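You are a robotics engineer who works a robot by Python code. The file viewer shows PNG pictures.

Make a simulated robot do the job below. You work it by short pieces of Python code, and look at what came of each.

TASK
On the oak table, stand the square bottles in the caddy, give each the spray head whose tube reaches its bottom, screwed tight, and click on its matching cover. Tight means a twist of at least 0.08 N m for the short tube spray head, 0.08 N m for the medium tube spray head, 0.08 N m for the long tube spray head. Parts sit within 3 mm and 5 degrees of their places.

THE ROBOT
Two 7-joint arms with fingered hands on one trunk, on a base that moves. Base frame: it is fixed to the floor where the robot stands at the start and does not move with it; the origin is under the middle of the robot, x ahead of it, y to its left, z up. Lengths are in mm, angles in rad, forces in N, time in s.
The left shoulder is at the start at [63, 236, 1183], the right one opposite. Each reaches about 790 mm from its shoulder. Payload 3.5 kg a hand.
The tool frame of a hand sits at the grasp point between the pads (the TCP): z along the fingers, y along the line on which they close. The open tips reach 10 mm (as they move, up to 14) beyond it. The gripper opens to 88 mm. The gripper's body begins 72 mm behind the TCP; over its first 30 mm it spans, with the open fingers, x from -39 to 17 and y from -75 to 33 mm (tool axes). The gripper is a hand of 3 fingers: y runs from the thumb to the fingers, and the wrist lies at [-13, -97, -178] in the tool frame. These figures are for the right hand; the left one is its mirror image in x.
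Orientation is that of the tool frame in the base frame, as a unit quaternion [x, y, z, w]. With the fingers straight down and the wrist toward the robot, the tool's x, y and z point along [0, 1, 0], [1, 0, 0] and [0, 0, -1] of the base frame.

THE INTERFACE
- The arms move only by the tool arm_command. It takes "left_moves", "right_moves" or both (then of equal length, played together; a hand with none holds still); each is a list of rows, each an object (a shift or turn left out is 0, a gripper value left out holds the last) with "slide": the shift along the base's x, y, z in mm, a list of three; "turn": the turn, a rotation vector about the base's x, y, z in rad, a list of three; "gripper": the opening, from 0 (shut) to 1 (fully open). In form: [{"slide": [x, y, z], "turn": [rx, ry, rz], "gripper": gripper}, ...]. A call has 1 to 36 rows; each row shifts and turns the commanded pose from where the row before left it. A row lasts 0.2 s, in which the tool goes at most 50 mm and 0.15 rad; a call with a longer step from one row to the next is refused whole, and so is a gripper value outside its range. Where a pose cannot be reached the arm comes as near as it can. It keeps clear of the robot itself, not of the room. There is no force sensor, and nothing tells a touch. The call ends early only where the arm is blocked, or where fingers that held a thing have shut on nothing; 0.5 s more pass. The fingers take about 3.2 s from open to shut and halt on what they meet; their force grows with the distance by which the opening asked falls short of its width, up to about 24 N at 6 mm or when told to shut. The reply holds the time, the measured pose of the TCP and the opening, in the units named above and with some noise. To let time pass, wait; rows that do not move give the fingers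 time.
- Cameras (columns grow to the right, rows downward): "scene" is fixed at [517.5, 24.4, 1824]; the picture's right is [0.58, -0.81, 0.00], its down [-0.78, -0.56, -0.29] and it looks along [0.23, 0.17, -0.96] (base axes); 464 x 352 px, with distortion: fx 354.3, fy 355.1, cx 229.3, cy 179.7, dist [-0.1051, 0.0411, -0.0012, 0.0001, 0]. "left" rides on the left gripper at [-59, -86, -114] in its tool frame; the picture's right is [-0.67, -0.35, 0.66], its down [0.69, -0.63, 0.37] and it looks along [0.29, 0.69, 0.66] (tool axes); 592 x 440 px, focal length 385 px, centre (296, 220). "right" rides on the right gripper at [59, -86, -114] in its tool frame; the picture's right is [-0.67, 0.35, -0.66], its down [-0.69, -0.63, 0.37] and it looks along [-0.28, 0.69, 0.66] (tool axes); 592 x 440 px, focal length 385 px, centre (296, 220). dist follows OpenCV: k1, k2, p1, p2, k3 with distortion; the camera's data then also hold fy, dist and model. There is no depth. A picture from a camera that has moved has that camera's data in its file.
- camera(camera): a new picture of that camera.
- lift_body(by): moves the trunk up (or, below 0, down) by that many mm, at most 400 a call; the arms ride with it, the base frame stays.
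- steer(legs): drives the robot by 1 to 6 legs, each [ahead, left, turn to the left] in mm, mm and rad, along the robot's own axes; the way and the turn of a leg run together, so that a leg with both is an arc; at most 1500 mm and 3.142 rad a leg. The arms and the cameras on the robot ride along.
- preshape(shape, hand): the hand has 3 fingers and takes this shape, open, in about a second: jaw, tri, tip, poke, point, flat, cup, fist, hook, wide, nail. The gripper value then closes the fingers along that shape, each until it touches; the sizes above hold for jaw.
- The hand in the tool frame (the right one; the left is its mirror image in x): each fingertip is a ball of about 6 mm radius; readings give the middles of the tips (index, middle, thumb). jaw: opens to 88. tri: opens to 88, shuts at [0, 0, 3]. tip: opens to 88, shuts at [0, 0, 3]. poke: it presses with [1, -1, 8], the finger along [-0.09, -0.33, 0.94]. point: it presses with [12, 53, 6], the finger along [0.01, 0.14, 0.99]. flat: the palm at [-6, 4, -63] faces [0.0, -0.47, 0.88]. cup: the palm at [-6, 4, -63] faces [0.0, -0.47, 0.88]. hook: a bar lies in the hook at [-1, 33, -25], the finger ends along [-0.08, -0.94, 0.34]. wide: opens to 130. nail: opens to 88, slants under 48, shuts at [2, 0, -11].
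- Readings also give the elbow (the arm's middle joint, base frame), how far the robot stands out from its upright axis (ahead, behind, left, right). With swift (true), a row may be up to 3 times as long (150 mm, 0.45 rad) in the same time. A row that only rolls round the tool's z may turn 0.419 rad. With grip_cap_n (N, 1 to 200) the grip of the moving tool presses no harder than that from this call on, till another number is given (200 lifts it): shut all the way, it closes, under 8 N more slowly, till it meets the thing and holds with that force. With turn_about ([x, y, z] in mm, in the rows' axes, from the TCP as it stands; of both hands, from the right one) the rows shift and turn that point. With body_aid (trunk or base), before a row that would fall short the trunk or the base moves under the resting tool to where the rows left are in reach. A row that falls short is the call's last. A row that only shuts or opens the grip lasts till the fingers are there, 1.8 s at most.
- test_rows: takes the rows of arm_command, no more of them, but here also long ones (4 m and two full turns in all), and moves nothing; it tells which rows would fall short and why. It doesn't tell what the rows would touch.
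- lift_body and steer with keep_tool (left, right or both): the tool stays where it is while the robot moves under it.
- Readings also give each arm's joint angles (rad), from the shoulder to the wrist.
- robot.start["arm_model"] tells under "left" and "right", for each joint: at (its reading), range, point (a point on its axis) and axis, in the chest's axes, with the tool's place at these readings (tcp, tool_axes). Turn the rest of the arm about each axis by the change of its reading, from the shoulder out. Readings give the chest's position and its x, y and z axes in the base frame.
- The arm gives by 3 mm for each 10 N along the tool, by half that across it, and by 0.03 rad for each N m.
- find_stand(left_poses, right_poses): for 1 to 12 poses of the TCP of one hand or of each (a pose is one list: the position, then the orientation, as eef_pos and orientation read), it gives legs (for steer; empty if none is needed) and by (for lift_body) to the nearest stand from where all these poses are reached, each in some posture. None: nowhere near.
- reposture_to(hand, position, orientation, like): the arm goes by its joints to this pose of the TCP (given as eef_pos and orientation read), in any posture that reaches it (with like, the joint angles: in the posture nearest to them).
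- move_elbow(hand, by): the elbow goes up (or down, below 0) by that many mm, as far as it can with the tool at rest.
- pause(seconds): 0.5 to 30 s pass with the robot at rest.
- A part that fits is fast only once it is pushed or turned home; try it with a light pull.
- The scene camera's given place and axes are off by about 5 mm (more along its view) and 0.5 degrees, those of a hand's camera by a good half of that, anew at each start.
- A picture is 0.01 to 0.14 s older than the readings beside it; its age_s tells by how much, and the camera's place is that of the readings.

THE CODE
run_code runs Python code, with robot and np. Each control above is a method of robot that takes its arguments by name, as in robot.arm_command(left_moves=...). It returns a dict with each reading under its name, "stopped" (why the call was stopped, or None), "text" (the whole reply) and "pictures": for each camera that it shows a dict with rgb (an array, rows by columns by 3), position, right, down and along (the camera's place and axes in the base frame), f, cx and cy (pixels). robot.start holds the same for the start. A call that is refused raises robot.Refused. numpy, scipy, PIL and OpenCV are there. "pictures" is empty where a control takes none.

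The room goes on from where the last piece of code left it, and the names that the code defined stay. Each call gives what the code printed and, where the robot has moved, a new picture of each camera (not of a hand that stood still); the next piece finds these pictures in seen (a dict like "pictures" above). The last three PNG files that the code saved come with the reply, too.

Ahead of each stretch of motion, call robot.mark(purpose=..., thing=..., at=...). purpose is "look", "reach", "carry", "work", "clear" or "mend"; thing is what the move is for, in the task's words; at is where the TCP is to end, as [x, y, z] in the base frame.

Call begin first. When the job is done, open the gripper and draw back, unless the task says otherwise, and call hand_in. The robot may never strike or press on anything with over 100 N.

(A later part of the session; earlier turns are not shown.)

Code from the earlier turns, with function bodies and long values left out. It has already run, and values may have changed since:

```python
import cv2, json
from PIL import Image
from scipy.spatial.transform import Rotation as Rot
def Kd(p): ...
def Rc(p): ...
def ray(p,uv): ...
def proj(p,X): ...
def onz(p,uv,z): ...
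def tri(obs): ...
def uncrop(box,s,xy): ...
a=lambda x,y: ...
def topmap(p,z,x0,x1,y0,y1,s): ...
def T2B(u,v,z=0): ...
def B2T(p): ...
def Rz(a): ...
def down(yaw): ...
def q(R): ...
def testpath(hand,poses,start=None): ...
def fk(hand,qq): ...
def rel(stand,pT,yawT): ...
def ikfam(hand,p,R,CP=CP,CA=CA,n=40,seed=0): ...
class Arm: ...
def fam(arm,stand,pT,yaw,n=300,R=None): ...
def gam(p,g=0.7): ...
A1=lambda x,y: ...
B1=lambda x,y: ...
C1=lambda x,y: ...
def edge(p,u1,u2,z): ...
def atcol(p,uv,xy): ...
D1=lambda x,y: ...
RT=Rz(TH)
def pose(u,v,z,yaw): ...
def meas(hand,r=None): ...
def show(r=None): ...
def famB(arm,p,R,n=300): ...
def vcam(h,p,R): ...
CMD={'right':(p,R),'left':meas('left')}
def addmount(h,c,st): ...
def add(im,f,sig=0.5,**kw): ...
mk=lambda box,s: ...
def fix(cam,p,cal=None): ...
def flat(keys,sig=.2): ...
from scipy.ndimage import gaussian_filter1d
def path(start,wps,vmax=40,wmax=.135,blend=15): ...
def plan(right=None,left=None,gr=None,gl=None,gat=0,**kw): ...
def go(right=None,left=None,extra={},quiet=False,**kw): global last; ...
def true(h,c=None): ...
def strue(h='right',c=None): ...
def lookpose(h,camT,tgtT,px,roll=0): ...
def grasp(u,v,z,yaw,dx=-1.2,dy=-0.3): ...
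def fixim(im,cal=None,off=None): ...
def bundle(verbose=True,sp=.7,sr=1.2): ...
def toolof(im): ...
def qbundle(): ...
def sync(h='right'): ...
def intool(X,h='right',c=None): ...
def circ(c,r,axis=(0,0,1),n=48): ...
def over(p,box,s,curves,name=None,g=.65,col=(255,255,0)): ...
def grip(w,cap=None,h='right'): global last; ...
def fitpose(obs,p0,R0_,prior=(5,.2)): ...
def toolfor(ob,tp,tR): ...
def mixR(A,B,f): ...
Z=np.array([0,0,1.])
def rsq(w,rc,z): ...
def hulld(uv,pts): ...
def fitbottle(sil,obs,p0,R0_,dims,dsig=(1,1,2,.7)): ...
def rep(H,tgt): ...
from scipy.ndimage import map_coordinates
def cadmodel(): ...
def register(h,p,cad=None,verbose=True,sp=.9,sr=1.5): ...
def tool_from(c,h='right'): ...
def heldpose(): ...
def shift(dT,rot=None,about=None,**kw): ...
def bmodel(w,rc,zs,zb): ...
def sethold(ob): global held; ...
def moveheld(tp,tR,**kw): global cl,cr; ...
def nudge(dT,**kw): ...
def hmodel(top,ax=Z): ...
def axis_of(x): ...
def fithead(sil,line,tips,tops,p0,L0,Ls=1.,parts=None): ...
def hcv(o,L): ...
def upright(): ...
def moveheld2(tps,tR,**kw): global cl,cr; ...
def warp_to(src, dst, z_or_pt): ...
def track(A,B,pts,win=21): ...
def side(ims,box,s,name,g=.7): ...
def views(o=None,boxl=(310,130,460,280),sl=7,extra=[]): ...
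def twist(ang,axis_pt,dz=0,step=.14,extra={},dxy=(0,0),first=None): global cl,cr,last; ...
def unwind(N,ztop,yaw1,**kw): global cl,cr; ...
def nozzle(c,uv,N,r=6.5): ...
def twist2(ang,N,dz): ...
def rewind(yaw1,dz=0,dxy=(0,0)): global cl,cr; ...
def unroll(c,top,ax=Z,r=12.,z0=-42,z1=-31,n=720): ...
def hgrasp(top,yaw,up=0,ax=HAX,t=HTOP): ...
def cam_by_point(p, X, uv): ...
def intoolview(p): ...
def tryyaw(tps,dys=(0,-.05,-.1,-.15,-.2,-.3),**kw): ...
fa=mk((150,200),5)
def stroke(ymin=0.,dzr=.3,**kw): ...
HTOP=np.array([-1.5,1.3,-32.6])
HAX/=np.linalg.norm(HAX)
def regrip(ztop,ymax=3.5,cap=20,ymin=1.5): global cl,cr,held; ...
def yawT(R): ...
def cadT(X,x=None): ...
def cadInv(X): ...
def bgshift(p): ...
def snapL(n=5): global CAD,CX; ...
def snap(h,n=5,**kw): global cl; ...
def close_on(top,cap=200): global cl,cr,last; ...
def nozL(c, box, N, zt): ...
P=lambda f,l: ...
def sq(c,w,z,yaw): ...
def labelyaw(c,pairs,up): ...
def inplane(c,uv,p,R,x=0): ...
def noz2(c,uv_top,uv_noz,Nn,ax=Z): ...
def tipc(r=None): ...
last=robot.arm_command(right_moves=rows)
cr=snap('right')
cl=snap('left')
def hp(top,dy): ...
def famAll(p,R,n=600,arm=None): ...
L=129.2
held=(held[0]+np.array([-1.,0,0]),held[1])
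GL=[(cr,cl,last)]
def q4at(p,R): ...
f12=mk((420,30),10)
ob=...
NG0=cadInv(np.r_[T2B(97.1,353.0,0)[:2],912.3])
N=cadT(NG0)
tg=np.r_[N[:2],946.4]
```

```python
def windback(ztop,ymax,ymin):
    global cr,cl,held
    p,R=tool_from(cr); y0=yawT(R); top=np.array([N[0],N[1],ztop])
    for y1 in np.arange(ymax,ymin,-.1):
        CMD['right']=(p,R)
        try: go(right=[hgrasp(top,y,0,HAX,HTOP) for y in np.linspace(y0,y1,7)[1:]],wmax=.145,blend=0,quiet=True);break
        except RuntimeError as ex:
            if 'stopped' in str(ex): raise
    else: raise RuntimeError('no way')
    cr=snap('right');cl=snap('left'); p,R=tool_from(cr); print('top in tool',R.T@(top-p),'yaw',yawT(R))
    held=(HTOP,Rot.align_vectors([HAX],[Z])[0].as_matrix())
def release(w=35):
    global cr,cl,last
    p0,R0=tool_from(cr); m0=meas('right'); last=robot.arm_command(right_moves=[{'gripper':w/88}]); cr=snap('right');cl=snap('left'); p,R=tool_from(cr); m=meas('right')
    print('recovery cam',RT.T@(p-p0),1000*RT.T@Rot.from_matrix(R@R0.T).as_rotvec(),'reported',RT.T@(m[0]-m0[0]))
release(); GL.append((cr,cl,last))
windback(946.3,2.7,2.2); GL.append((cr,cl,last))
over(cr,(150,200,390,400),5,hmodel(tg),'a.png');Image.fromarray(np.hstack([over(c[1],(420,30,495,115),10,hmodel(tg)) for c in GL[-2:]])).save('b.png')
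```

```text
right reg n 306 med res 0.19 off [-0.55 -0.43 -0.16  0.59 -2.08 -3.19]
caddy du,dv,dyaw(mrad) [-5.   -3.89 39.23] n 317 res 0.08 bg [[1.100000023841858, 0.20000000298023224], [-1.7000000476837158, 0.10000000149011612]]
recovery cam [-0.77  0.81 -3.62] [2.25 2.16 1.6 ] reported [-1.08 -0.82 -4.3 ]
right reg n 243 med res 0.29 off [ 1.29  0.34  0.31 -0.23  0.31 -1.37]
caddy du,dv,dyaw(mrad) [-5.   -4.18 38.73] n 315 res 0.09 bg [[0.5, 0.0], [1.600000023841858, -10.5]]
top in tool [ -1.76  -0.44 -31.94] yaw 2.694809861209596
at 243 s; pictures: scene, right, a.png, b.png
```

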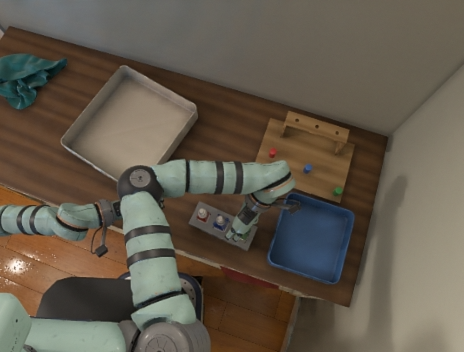

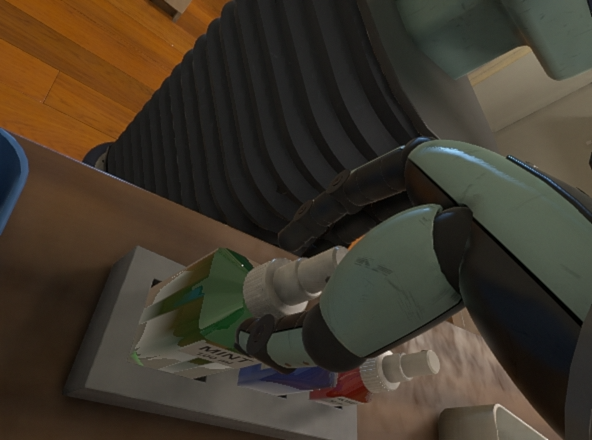

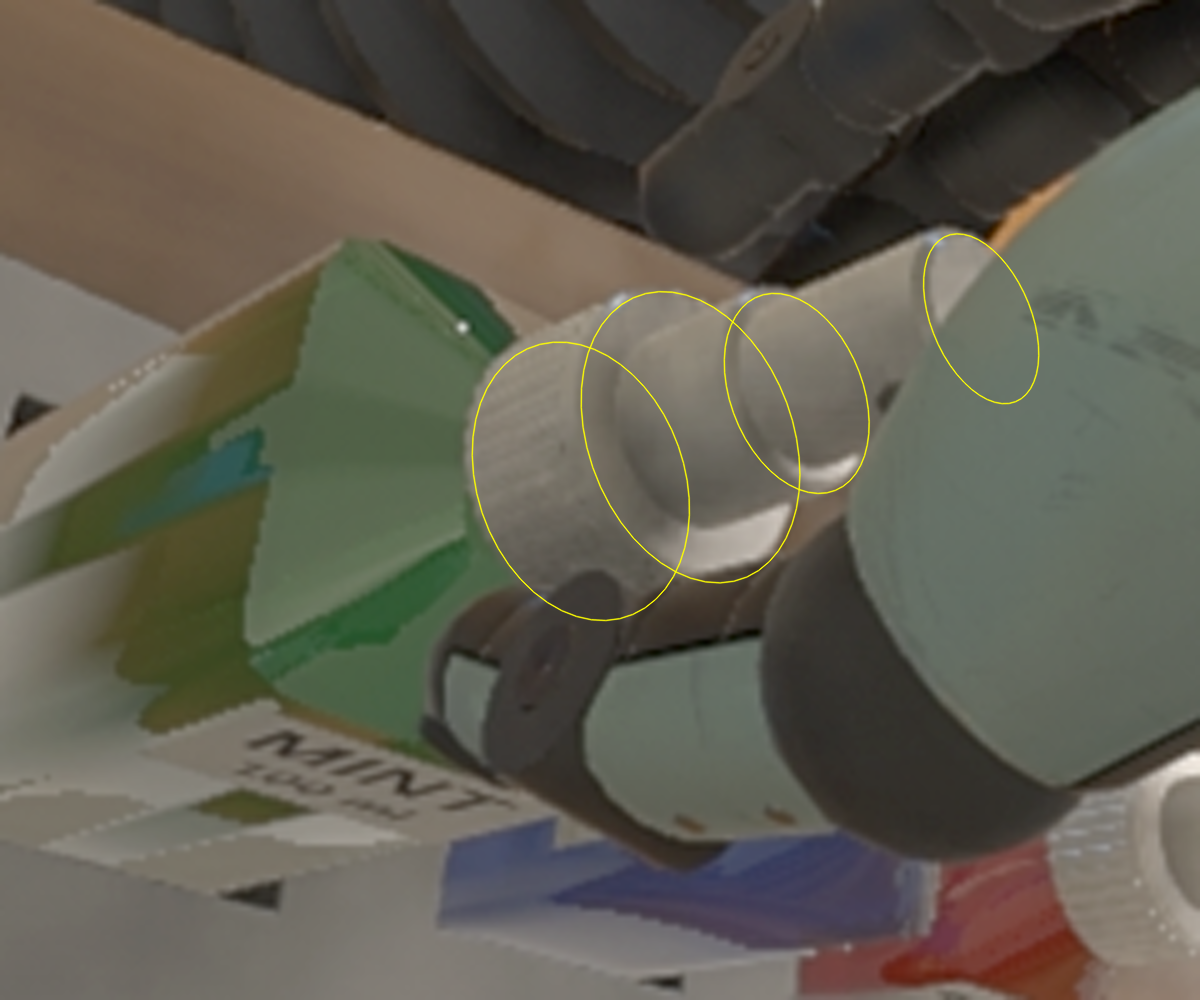

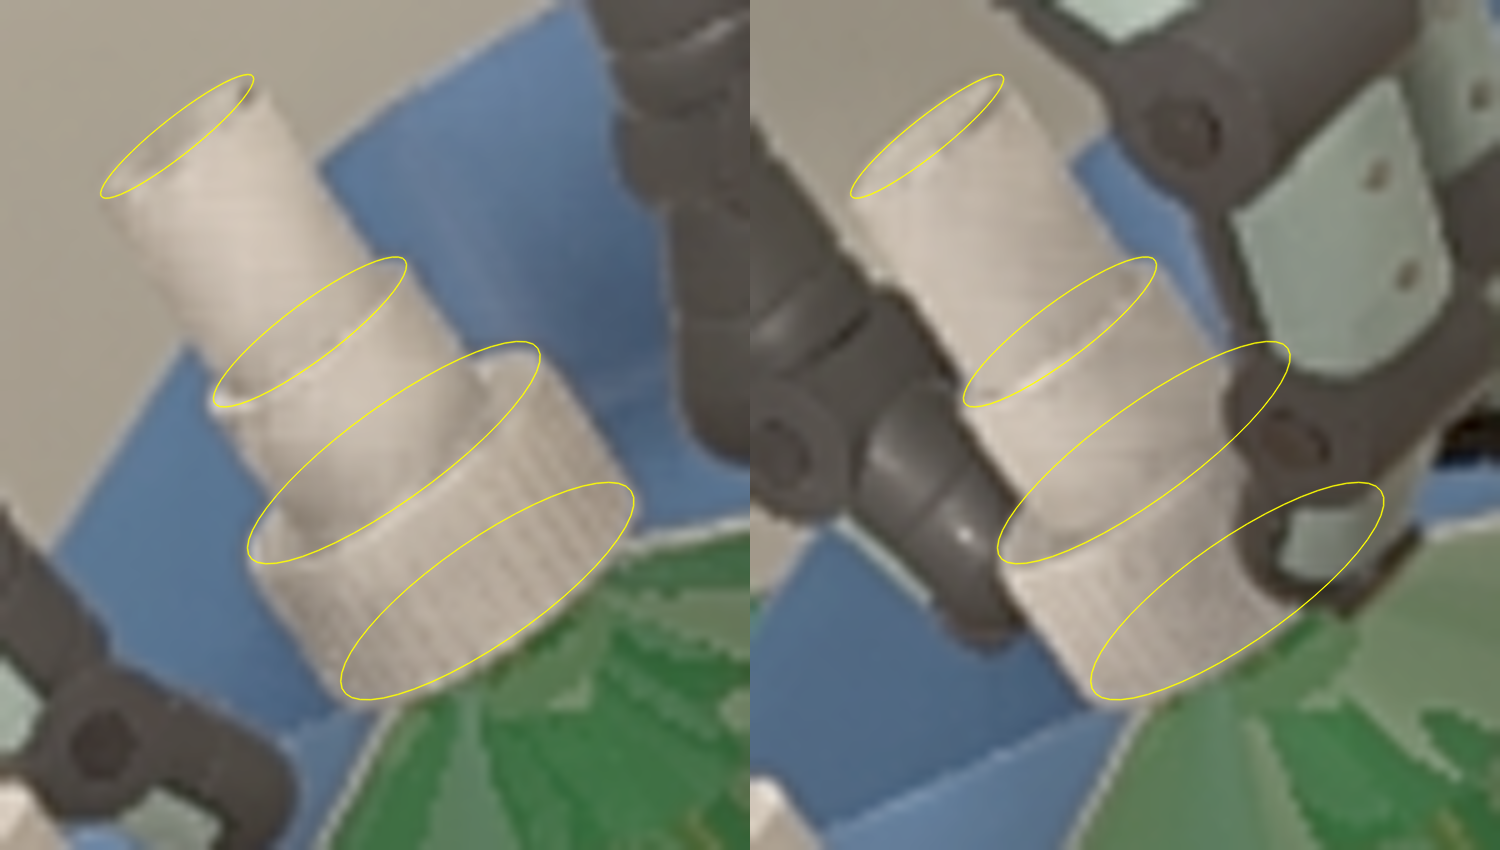

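```python
close_on(np.r_[N[:2],945.8],cap=11); tipc()
stroke(ymin=.7,dzr=.6); tipc(); GL.append((cr,cl,last))
release(); GL.append((cr,cl,last))
windback(945.0,2.7,2.2); GL.append((cr,cl,last)); tg=np.r_[N[:2],944.8]
over(cr,(150,200,390,400),5,hmodel(tg),'a.png');Image.fromarray(np.hstack([over(c[1],(420,30,495,115),10,hmodel(tg)) for c in GL[-2:]])).save('b.png')
```

```text
right reg n 243 med res 0.26 off [ 1.46 -0.16  0.33  0.51  0.25 -1.04]
caddy du,dv,dyaw(mrad) [-4.85 -4.1  39.21] n 319 res 0.10 bg [[0.800000011920929, 0.10000000149011612], [-0.20000000298023224, -2.299999952316284]]
t 243.7 stopped None chest [-304.16  598.08 1177.  ]
right [ 96.69 352.3  913.4 ] yaw 2.692 tilt(mrad) [-36.09  47.45] w 13.8 elbow [  66.  561. 1161.] q [ 1.71 -0.08  2.12  1.87 -0.96 -2.39 -3.02]
left [ 67.04 578.62 945.9 ] yaw -0.731 tilt(mrad) [ 252.52 -373.72] w 31.0 elbow [-128.  975.  988.] q [ 0.91  0.45 -1.08  2.13  0.69 -1.07  1.01]
tips [[6.3, 13.8, 5.4], [-9.0, 14.5, 3.1], [0.1, -18.0, 3.4]]
low end off [-0.42  0.25 -9.61] yaw -3.020 up [0.41 4.  ]
tips [[6.3, 13.8, 5.4], [-9.0, 14.5, 3.1], [0.1, -18.0, 3.4]] centre [-2.  -1.1] r 17.1 ang [ 61. 114. -83.] w 13.8
t 247.3 stopped None chest [-304.38  598.04 1176.9 ]
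right [ 98.57 352.98 910.6 ] yaw 0.706 tilt(mrad) [64.22 10.48] w 13.9 elbow [  97.  480. 1274.] q [ 2.    0.33  2.56  2.44 -0.35 -1.89 -2.27]
left [ 67.07 578.71 945.9 ] yaw -0.730 tilt(mrad) [ 248.83 -374.83] w 31.0 elbow [-128.  975.  988.] q [ 0.91  0.45 -1.08  2.13  0.69 -1.07  1.01]
tips [[5.7, 13.5, 4.6], [-10.3, 11.7, 2.5], [-0.2, -17.3, 3.0]]
right reg n 300 med res 0.17 off [ 0.33 -0.09  0.82  0.56 -1.95 -1.19]
caddy du,dv,dyaw(mrad) [-4.85 -4.19 39.38] n 318 res 0.09 bg [[0.5, 0.0], [-1.7999999523162842, -1.100000023841858]]
tool [ 98.45 353.47 911.88] wanted [ 97.03 353.79 911.84]
turned -1.9921913458840133
low end off [  1.3   -0.3  -10.77] yaw 1.276 up [1.22 5.16]
tips [[5.7, 13.5, 4.6], [-10.3, 11.7, 2.5], [-0.2, -17.3, 3.0]] centre [-0.7 -1.2] r 16.1 ang [ 66. 126. -88.] w 13.9
right reg n 301 med res 0.18 off [ 0.15 -0.22  0.83  0.64 -1.76 -1.36]
caddy du,dv,dyaw(mrad) [-4.91 -3.97 39.39] n 317 res 0.11 bg [[0.8999999761581421, 0.20000000298023224], [-33.20000076293945, 20.700000762939453]]
recovery cam [ 0.19  0.22 -0.11] [ 0.07 -0.59  1.95] reported [ 0.22  0.04 -0.2 ]
right reg n 240 med res 0.30 off [-0.92  0.11  0.27 -0.07 -1.5   0.01]
caddy du,dv,dyaw(mrad) [-4.93 -4.19 38.9 ] n 315 res 0.09 bg [[0.6000000238418579, 0.10000000149011612], [-0.20000000298023224, -2.9000000953674316]]
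top in tool [ -1.71   0.69 -33.22] yaw 2.6960523727688144
at 252 s; pictures: scene, a.png, b.png
```

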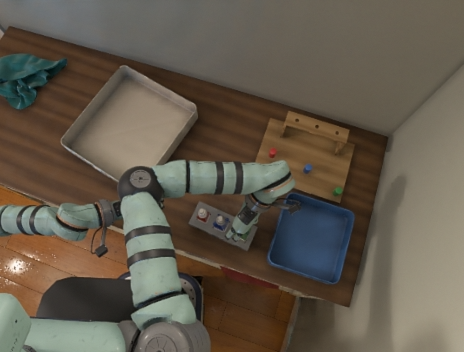

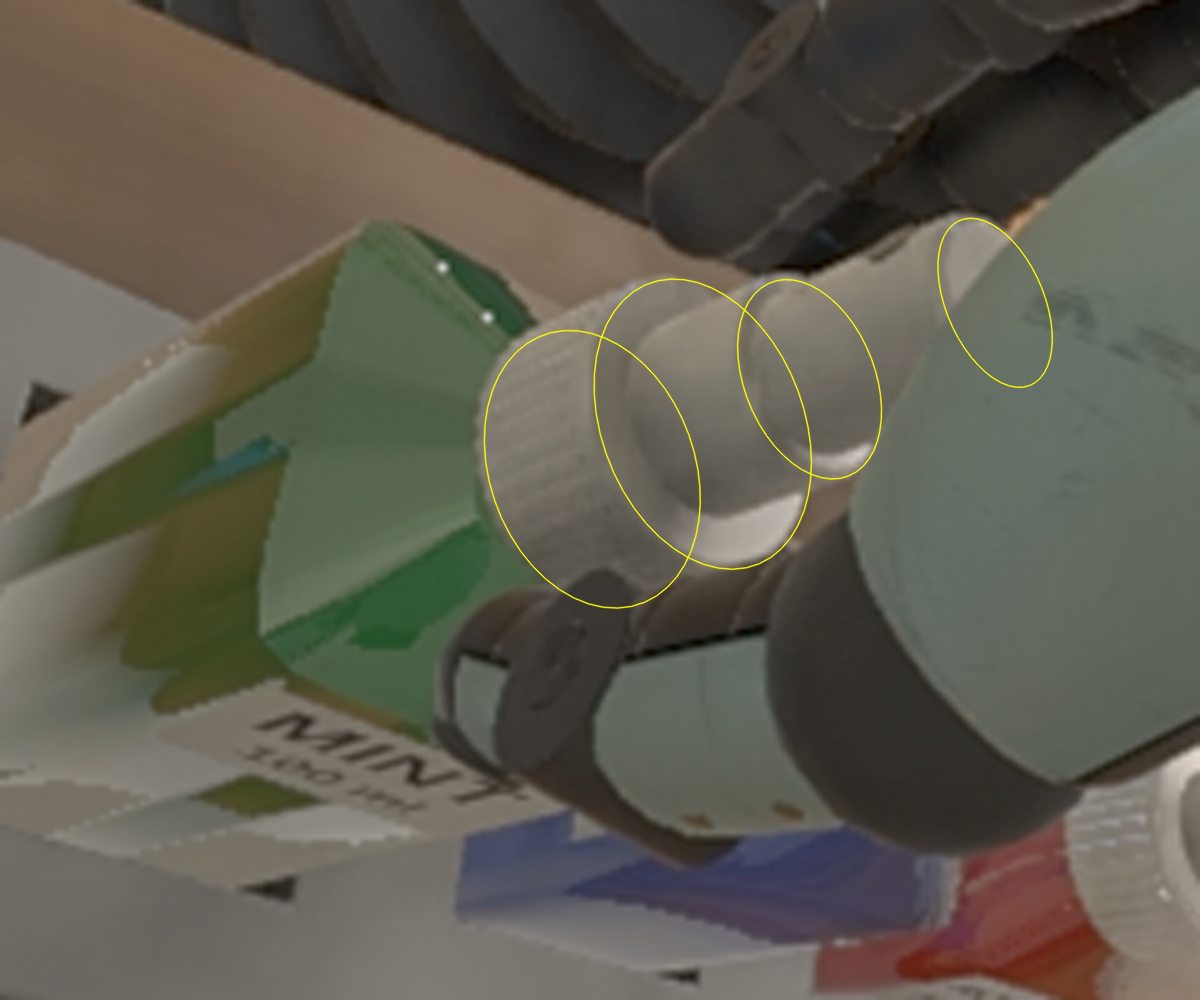

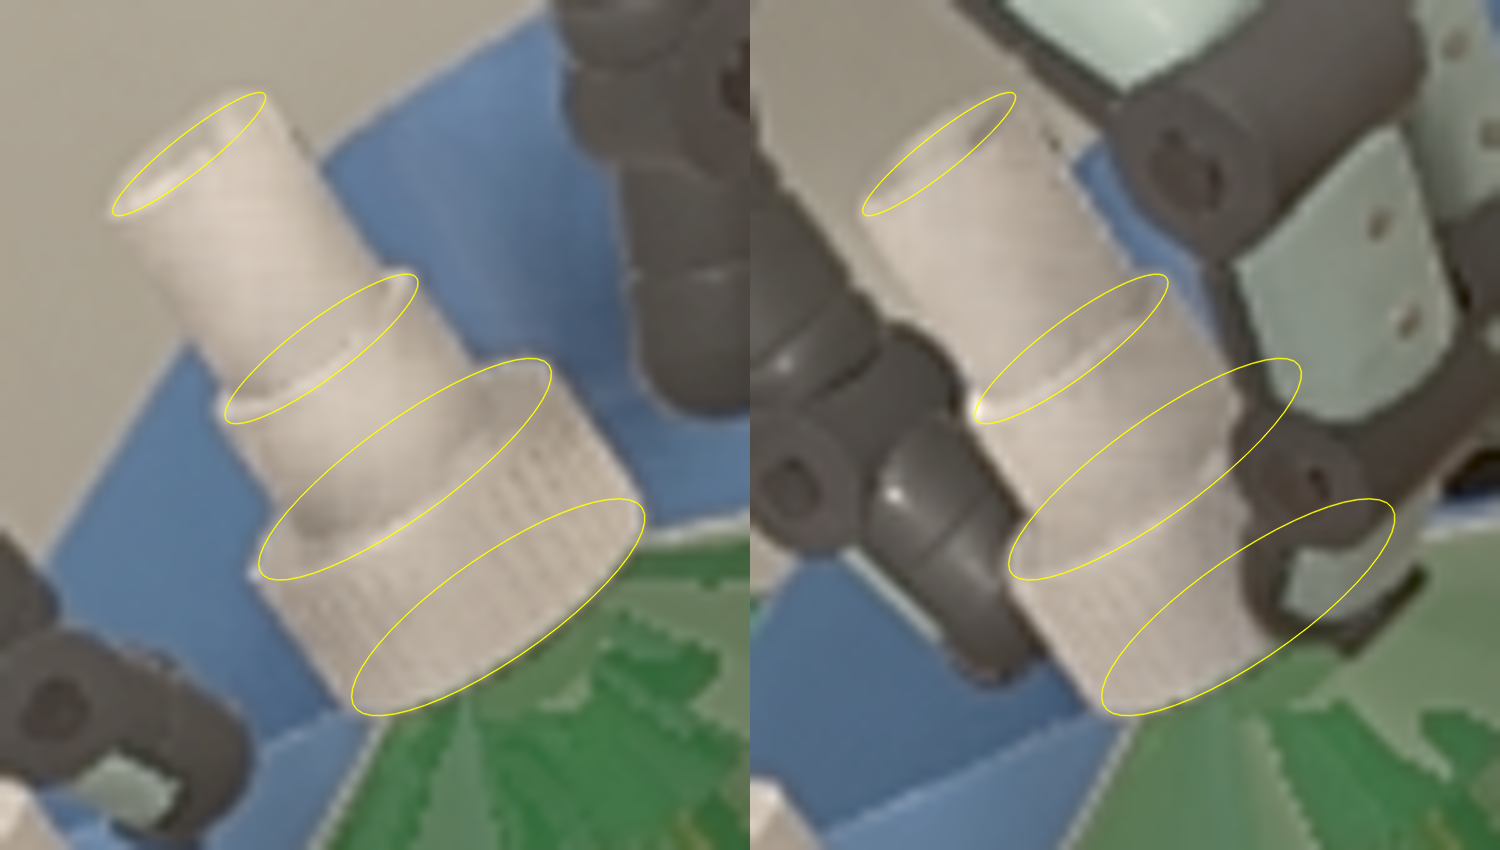

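```python
close_on(np.r_[N[:2],945.2],cap=11); tipc(); G5=[(cr,cl,last)]
stroke(ymin=1.55,dzr=.5); tipc(); G5.append((cr,cl,last))
side([l[0] for l in G5[-2:]],(225,225,365,360),6,'a.png');side([l[1] for l in G5[-2:]],(420,30,495,115),9,'b.png')
```

```text
right reg n 232 med res 0.25 off [ 0.27  1.12  0.61 -0.88 -0.31 -0.84]
caddy du,dv,dyaw(mrad) [-4.93 -4.12 38.95] n 318 res 0.10 bg [[0.699999988079071, -0.0], [-0.10000000149011612, -1.2999999523162842]]
t 254.0 stopped None chest [-304.26  598.1  1177.5 ]
right [ 96.65 351.79 912.5 ] yaw 2.697 tilt(mrad) [-38.85  48.43] w 13.8 elbow [  67.  562. 1156.] q [ 1.7  -0.08  2.11  1.87 -0.94 -2.4  -3.02]
left [ 67.13 578.59 945.9 ] yaw -0.732 tilt(mrad) [ 247.65 -371.24] w 31.0 elbow [-128.  975.  988.] q [ 0.91  0.45 -1.09  2.13  0.69 -1.07  1.01]
tips [[5.2, 13.7, 4.0], [-9.3, 12.2, 3.2], [-0.8, -14.9, 2.5]]
low end off [ -0.3   -0.63 -10.75] yaw -3.014 up [2.65 2.71]
tips [[5.2, 13.7, 4.0], [-9.3, 12.2, 3.2], [-0.8, -14.9, 2.5]] centre [-0.7  0. ] r 14.9 ang [ 67. 125. -90.] w 13.8
t 256.5 stopped None chest [-303.4  596.8 1174.5]
right [ 96.55 352.86 912.3 ] yaw 1.557 tilt(mrad) [33.24 57.52] w 14.8 elbow [ 104.  493. 1236.] q [ 1.89  0.26  2.4   2.14 -0.73 -2.17 -2.5 ]
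left [ 67.36 578.31 945.8 ] yaw -0.731 tilt(mrad) [ 250.29 -372.56] w 31.0 elbow [-127.  975.  990.] q [ 0.91  0.45 -1.08  2.13  0.69 -1.08  1.01]
tips [[4.8, 14.1, 4.4], [-9.5, 13.6, 2.7], [-1.4, -16.2, 2.8]]
right reg n 286 med res 0.22 off [ 0.03 -0.54  0.69 -1.17 -0.57 -0.79]
caddy du,dv,dyaw(mrad) [-4.95 -3.91 39.29] n 315 res 0.09 bg [[0.20000000298023224, -0.0], [23.399999618530273, -13.100000381469727]]
tool [ 96.75 353.81 911.91] wanted [ 96.51 353.32 911.32]
turned -1.147583968765835
low end off [  0.17   0.32 -10.74] yaw 2.126 up [-0.84 -1.45]
tips [[4.8, 14.1, 4.4], [-9.5, 13.6, 2.7], [-1.4, -16.2, 2.8]] centre [-1.9 -0.3] r 15.9 ang [ 65. 119. -88.] w 14.8
at 256 s; pictures: scene, right, a.png, b.png
```

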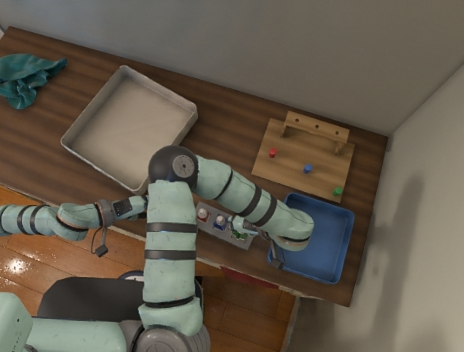

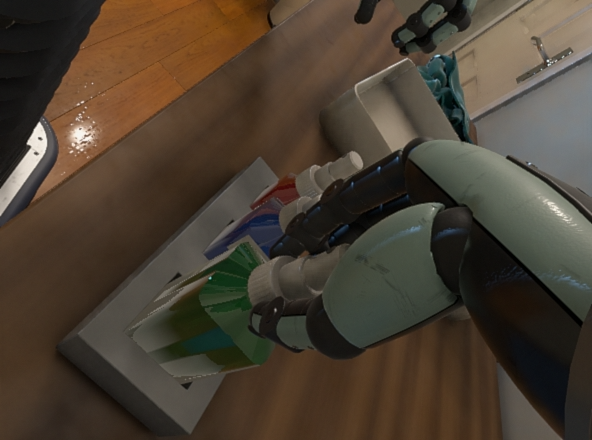

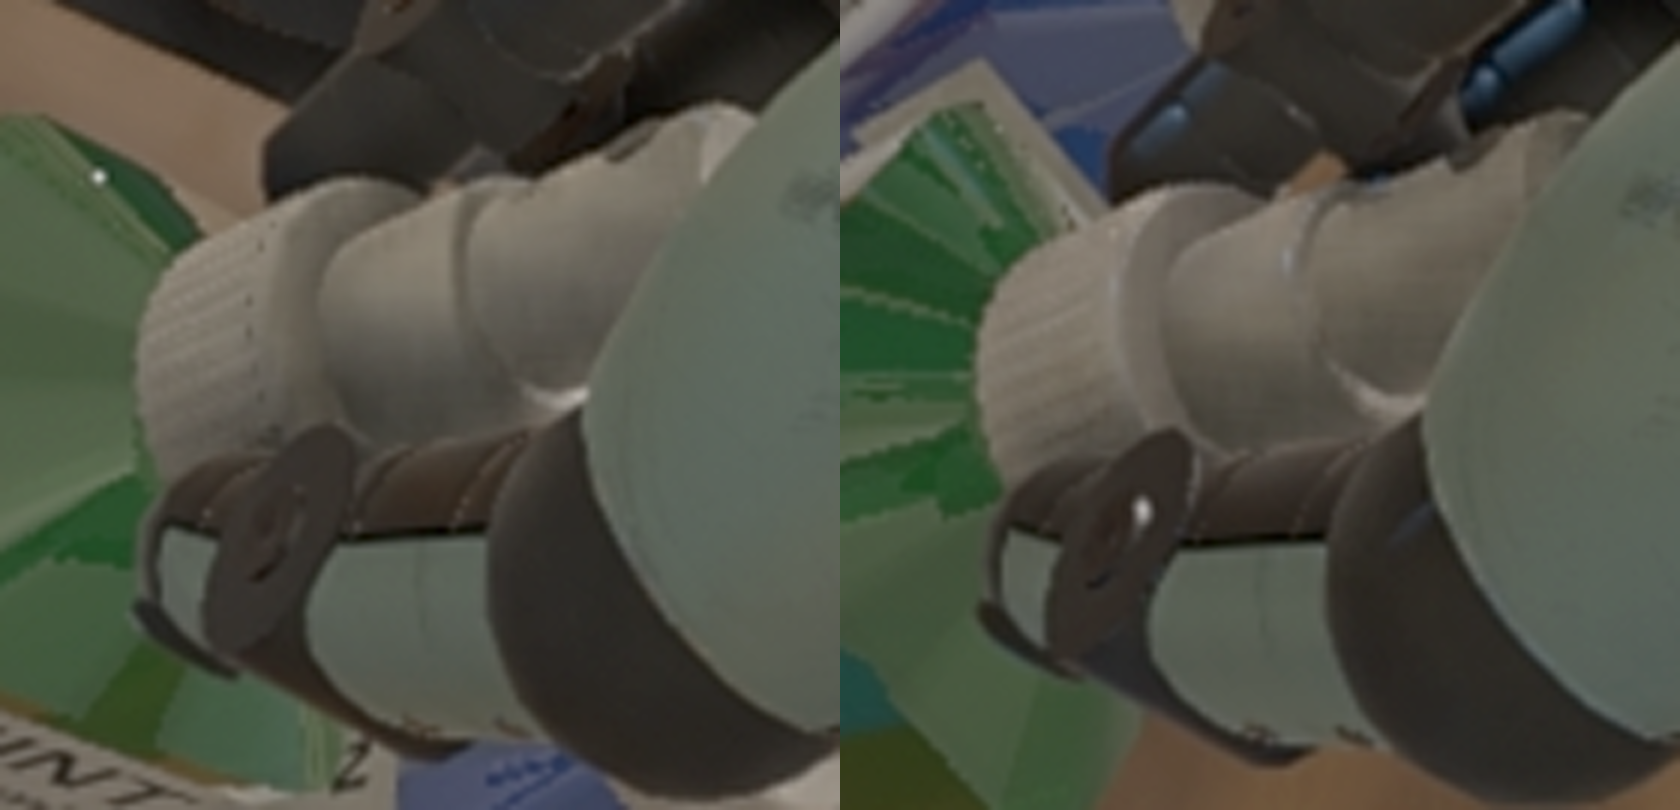

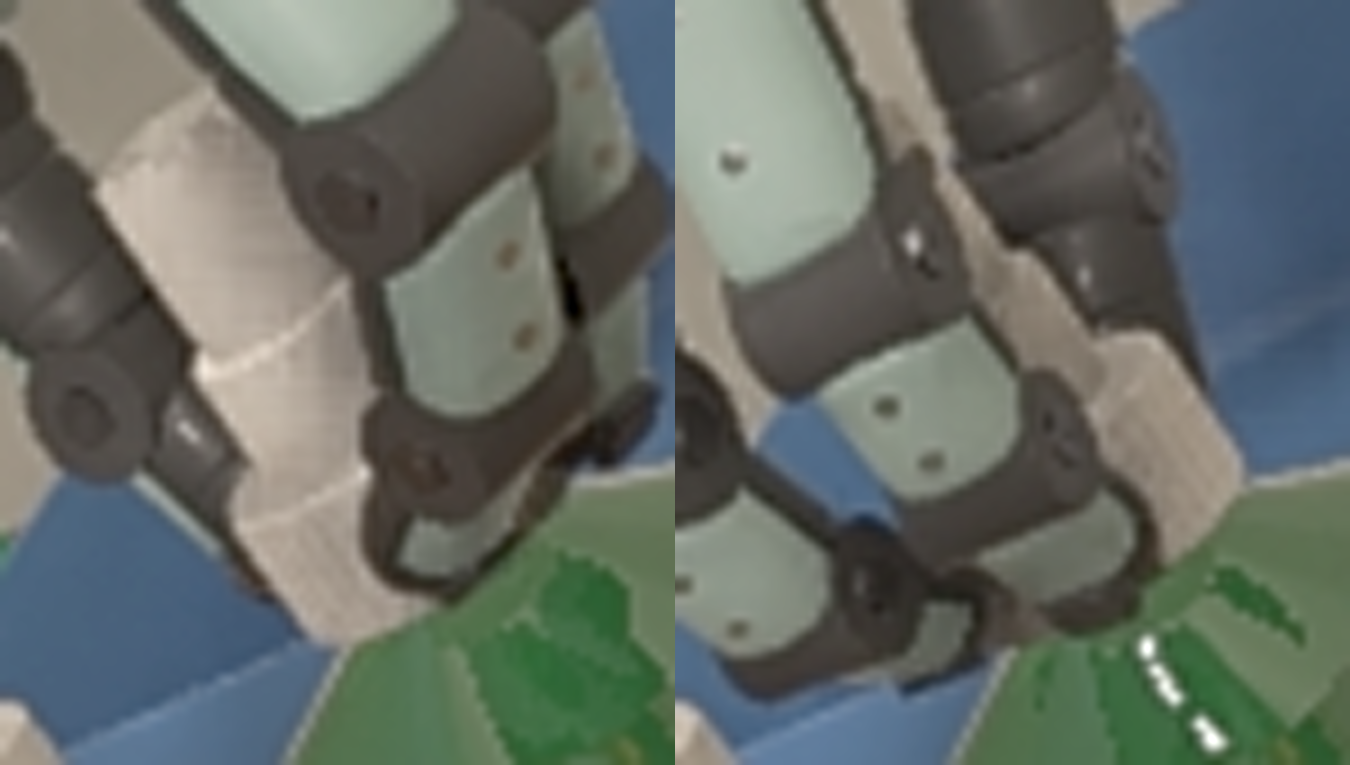

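```python
twist(-.3,np.r_[N[:2],908],dz=-.15,step=.1); tipc(); G5.append((cr,cl,last))
side([l[0] for l in G5[-2:]],(225,225,365,360),6,'a.png');side([l[1] for l in G5[-2:]],(420,30,495,115),9,'b.png')
```

```text
t 257.6 stopped None chest [-303.85  597.04 1174.5 ]
right [ 96.19 353.39 912.1 ] yaw 1.257 tilt(mrad) [41.58 45.64] w 13.5 elbow [ 104.  483. 1249.] q [ 1.93  0.31  2.44  2.24 -0.63 -2.08 -2.41]
left [ 67.08 578.4  945.9 ] yaw -0.731 tilt(mrad) [ 250.29 -372.56] w 31.0 elbow [-127.  975.  990.] q [ 0.91  0.45 -1.08  2.13  0.69 -1.08  1.01]
tips [[4.8, 12.1, 4.7], [-9.5, 13.6, 2.7], [-2.1, -15.5, 2.6]]
right reg n 323 med res 0.18 off [ 0.61  0.5  -0.59  0.77 -1.64 -2.59]
caddy du,dv,dyaw(mrad) [-4.81 -3.95 39.31] n 314 res 0.09 bg [[0.4000000059604645, -0.0], [-12.0, -2.0]]
tool [ 96.83 353.82 911.46] wanted [ 97.01 353.88 911.76]
tips [[4.8, 12.1, 4.7], [-9.5, 13.6, 2.7], [-2.1, -15.5, 2.6]] centre [-3.7 -0.4] r 15.2 ang [ 56. 112. -84.] w 13.5
at 258 s; pictures: scene, right, a.png, b.png
```

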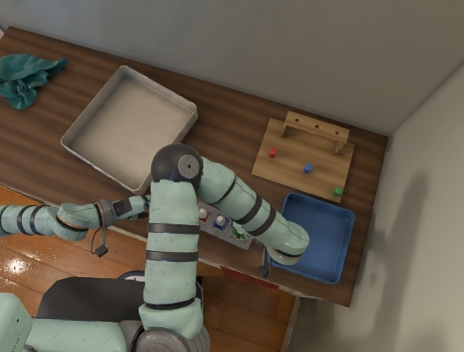

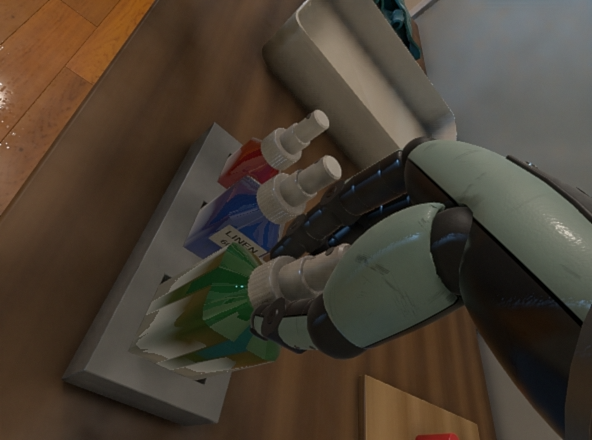

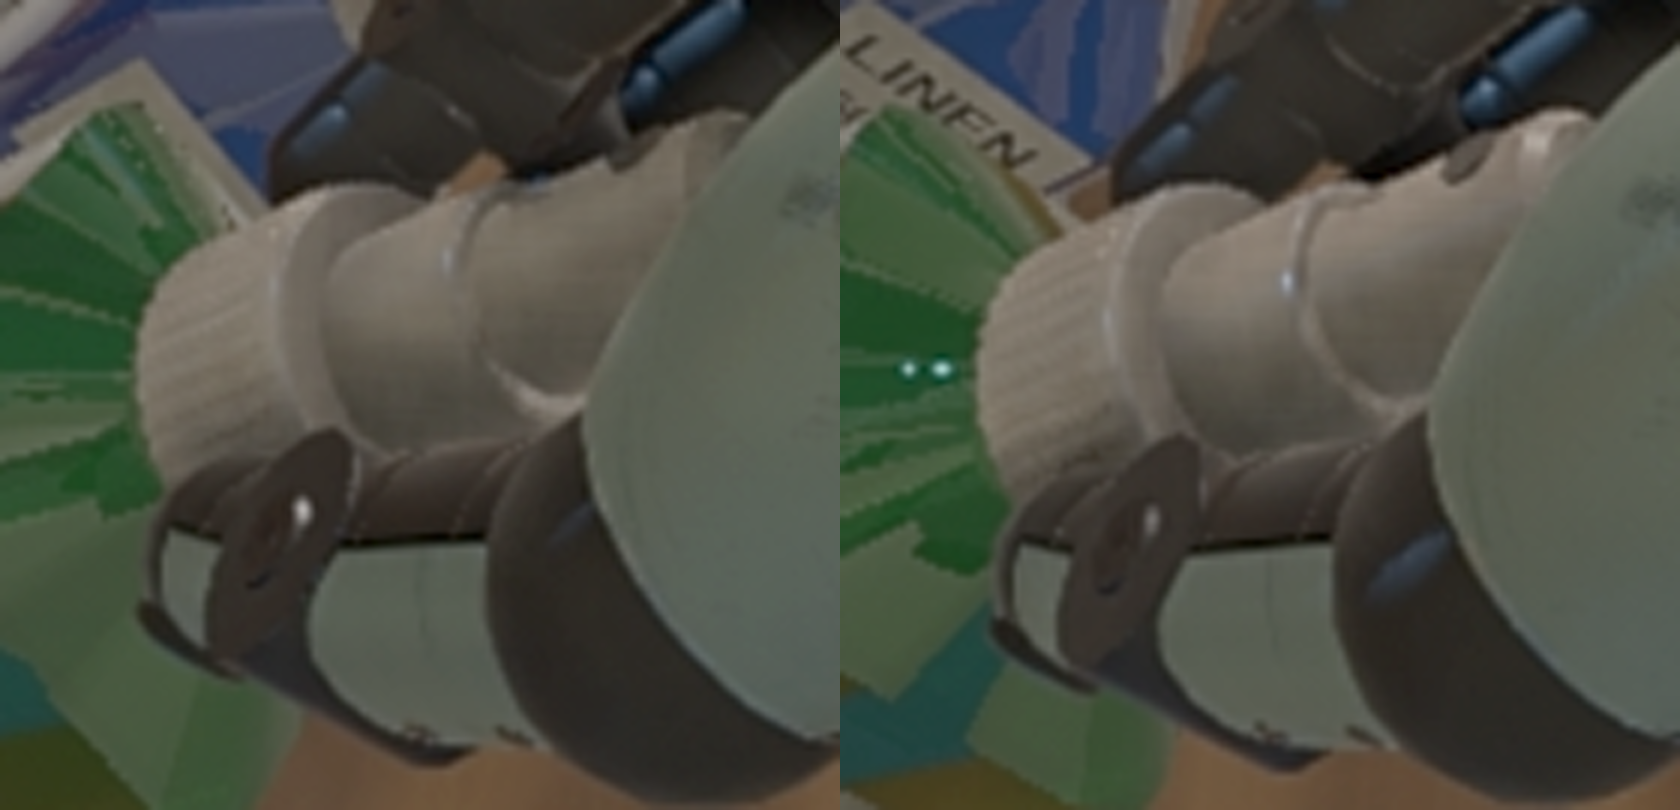

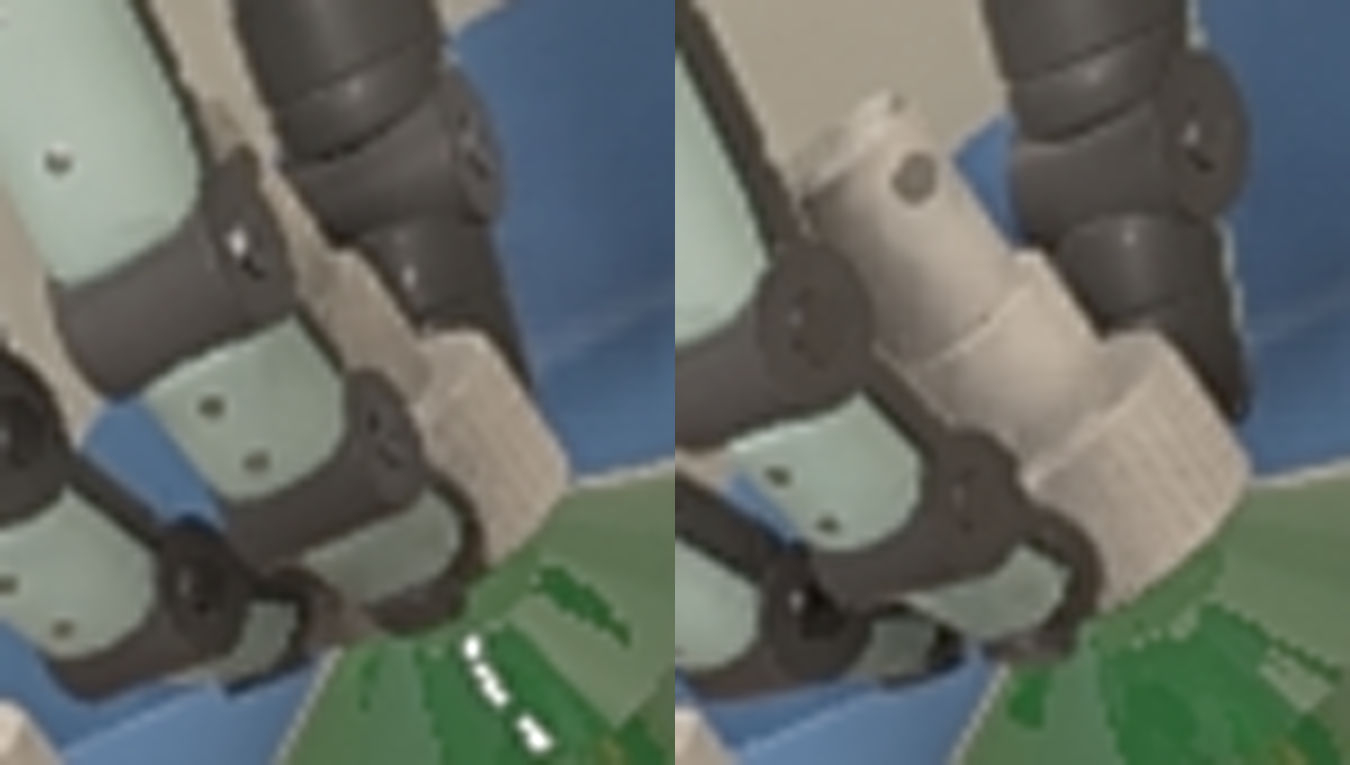

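```python
def nozauto(c,top0):
    # nozzle blob and the button's centre line in the left picture
    im=c['rgb'].astype(float).mean(2); uv=proj(c,top0-4.5*Z)[0]; x0,y0=np.round(uv).astype(int)
    g=cv2.GaussianBlur(im,(0,0),1.5)-cv2.GaussianBlur(im,(0,0),3.); w=g[y0-5:y0+6,x0-4:x0+8]; j,i=np.unravel_index(w.argmin(),w.shape); cx,cy=x0-4+i,y0-5+j
    sub=im[cy-4:cy+5,cx-4:cx+5]; yy,xx=np.mgrid[-4:5,-4:5]; wt=np.clip(np.percentile(sub,60)-6-sub,0,None)*((xx**2+yy**2)<=16); return np.array([cx+(wt*xx).sum()/wt.sum(),cy+(wt*yy).sum()/wt.sum()])
twist(-.15,np.r_[N[:2],908],dz=-.1,step=.1); tipc(); G5.append((cr,cl,last)); tg=np.r_[N[:2],944.5]
for l in G5[-2:]: uv=nozauto(l[1],tg); print(uv,nozzle(l[1],uv,N))
side([l[0] for l in G5[-2:]],(225,225,365,360),6,'a.png');side([l[1] for l in G5[-2:]],(420,30,495,115),9,'b.png')
```

```text
t 258.6 stopped None chest [-303.66  596.98 1174.5 ]
right [ 96.41 353.43 912.2 ] yaw 1.101 tilt(mrad) [49.79 38.13] w 13.5 elbow [ 102.  481. 1256.] q [ 1.95  0.33  2.47  2.3  -0.57 -2.03 -2.37]
left [ 67.3  578.43 945.8 ] yaw -0.729 tilt(mrad) [ 248.65 -372.72] w 31.0 elbow [-127.  975.  990.] q [ 0.91  0.45 -1.08  2.13  0.69 -1.08  1.01]
tips [[4.8, 12.1, 4.7], [-9.5, 13.6, 2.7], [-2.1, -15.5, 2.6]]
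right reg n 304 med res 0.16 off [ 0.97  0.39 -0.94  0.08 -0.81 -1.54]
caddy du,dv,dyaw(mrad) [-4.93 -4.08 39.13] n 315 res 0.10 bg [[1.0, 0.10000000149011612], [-45.400001525878906, 28.0]]
tool [ 96.98 353.6  911.66] wanted [ 96.95 353.86 911.36]
tips [[4.8, 12.1, 4.7], [-9.5, 13.6, 2.7], [-2.1, -15.5, 2.6]] centre [-3.7 -0.4] r 15.2 ang [ 56. 112. -84.] w 13.5
[446.3   49.39] (2.51, 939.9)
[445.86  49.68] (2.45, 940.0)
at 259 s; pictures: scene, right, a.png, b.png
```

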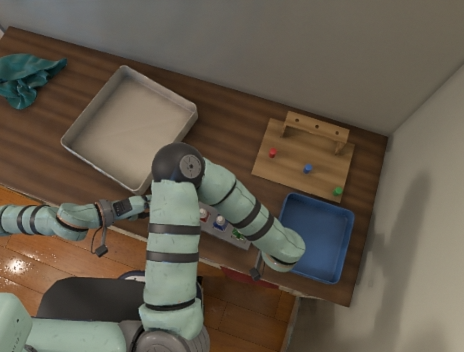

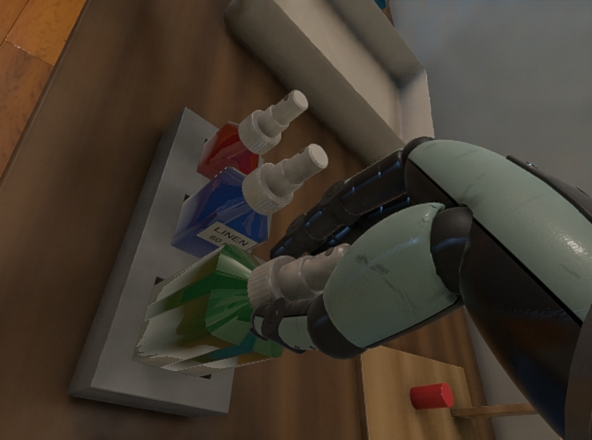

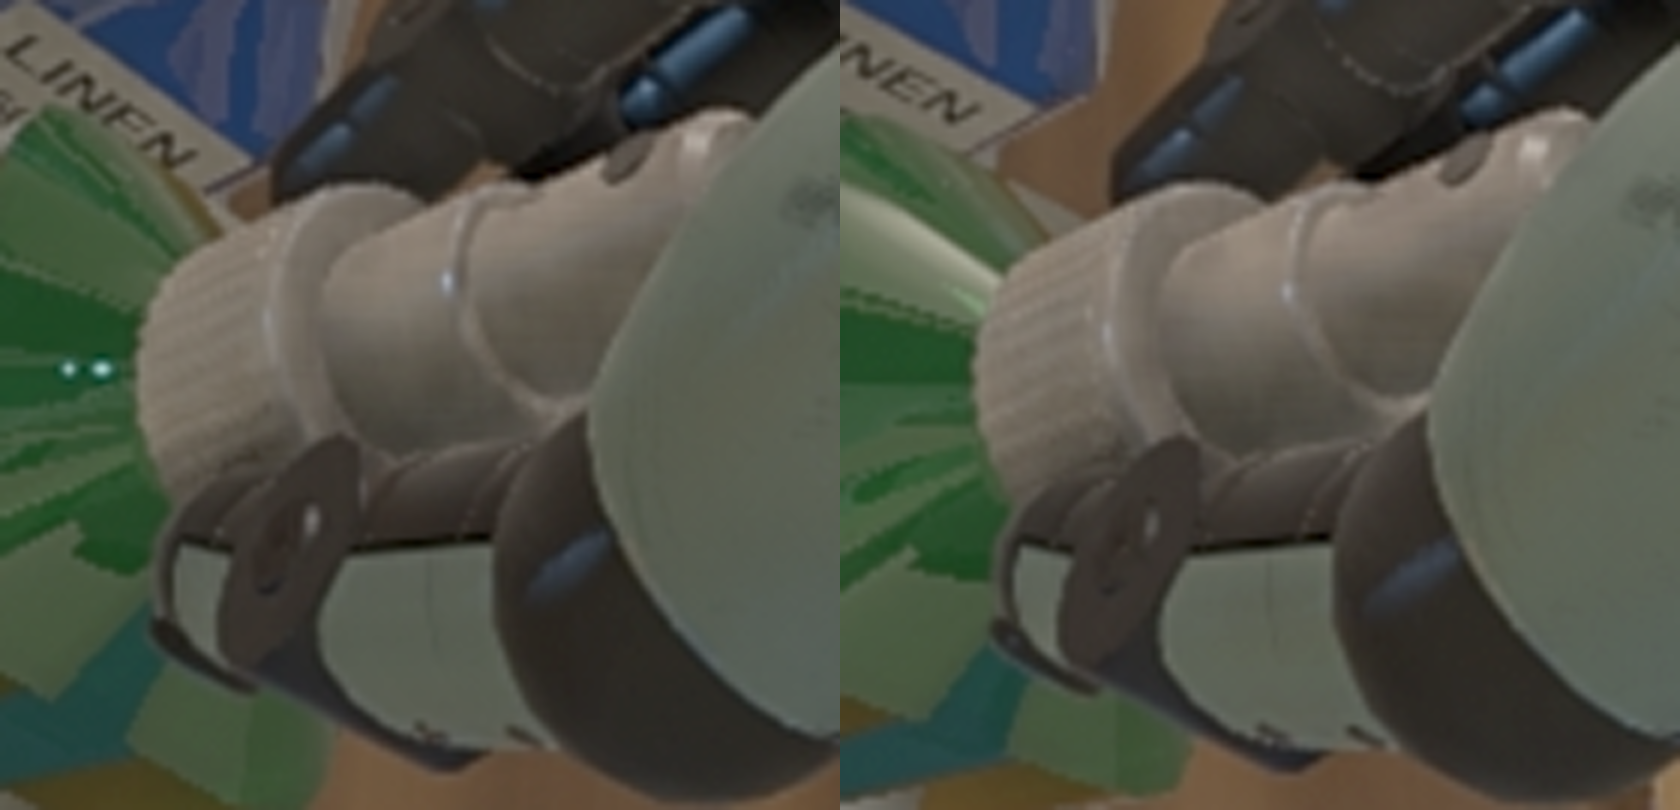

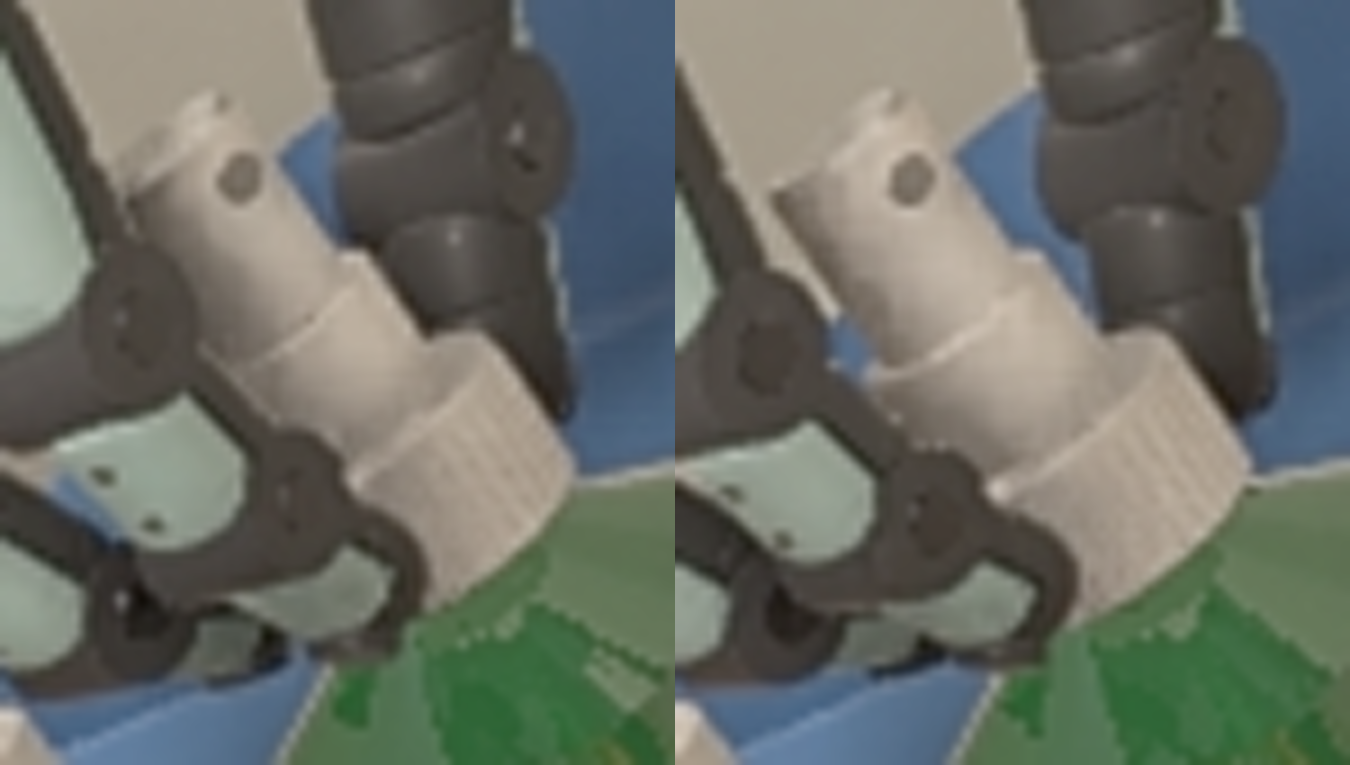

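```python
def ribs(c,top,z=(-41,-39,-37,-35,-33),r=12.,rel=(-.8,.3)):
    d=RT.T@(c['position']-top); a0=np.arctan2(d[1],d[0]); a=a0+np.linspace(*rel,220); im=c['rgb'].astype(float).mean(2); pr=0
    for zz in z:
        uv=proj(c,top+(RT@np.c_[r*np.cos(a),r*np.sin(a),np.full_like(a,zz)].T).T); pr=pr+map_coordinates(im,[uv[:,1],uv[:,0]],order=3)
    pr=pr-gaussian_filter1d(pr,18); w=np.hanning(len(a)); ns=np.arange(20,70); A=np.array([(pr*w*np.exp(1j*n*a)).sum() for n in ns]); return ns,A
for l in G5:
    ns,A=ribs(l[0],tg); k=abs(A).argmax(); ns2,A2=ribs(l[1],tg,rel=(0.0,1.0)); k2=abs(A2).argmax()
    print('yaw %.3f'%yawT(tool_from(l[0])[1]),ns[k],ns2[k2],[(n,round(np.angle(A[n-20])/n,3),round(np.angle(A2[n-20])/n,3)) for n in (36,40)], round(abs(A[k])),round(abs(A2[k2])))
side([l[0] for l in G5[-3:]],(305,235,355,280),11,'a.png');side([l[1] for l in G5[-2:]],(426,36,466,72),18,'b.png')
```

```text
yaw 2.698 35 46 [(36, np.float64(-0.084), np.float64(0.019)), (40, np.float64(-0.052), np.float64(-0.028))] 827 293
yaw 1.555 38 20 [(36, np.float64(-0.055), np.float64(-0.049)), (40, np.float64(0.023), np.float64(0.053))] 802 1093
yaw 1.258 37 39 [(36, np.float64(-0.038), np.float64(-0.014)), (40, np.float64(0.013), np.float64(-0.067))] 674 1071
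yaw 1.103 37 38 [(36, np.float64(0.033), np.float64(0.071)), (40, np.float64(0.058), np.float64(0.009))] 978 1268
at 259 s; pictures: a.png, b.png
```

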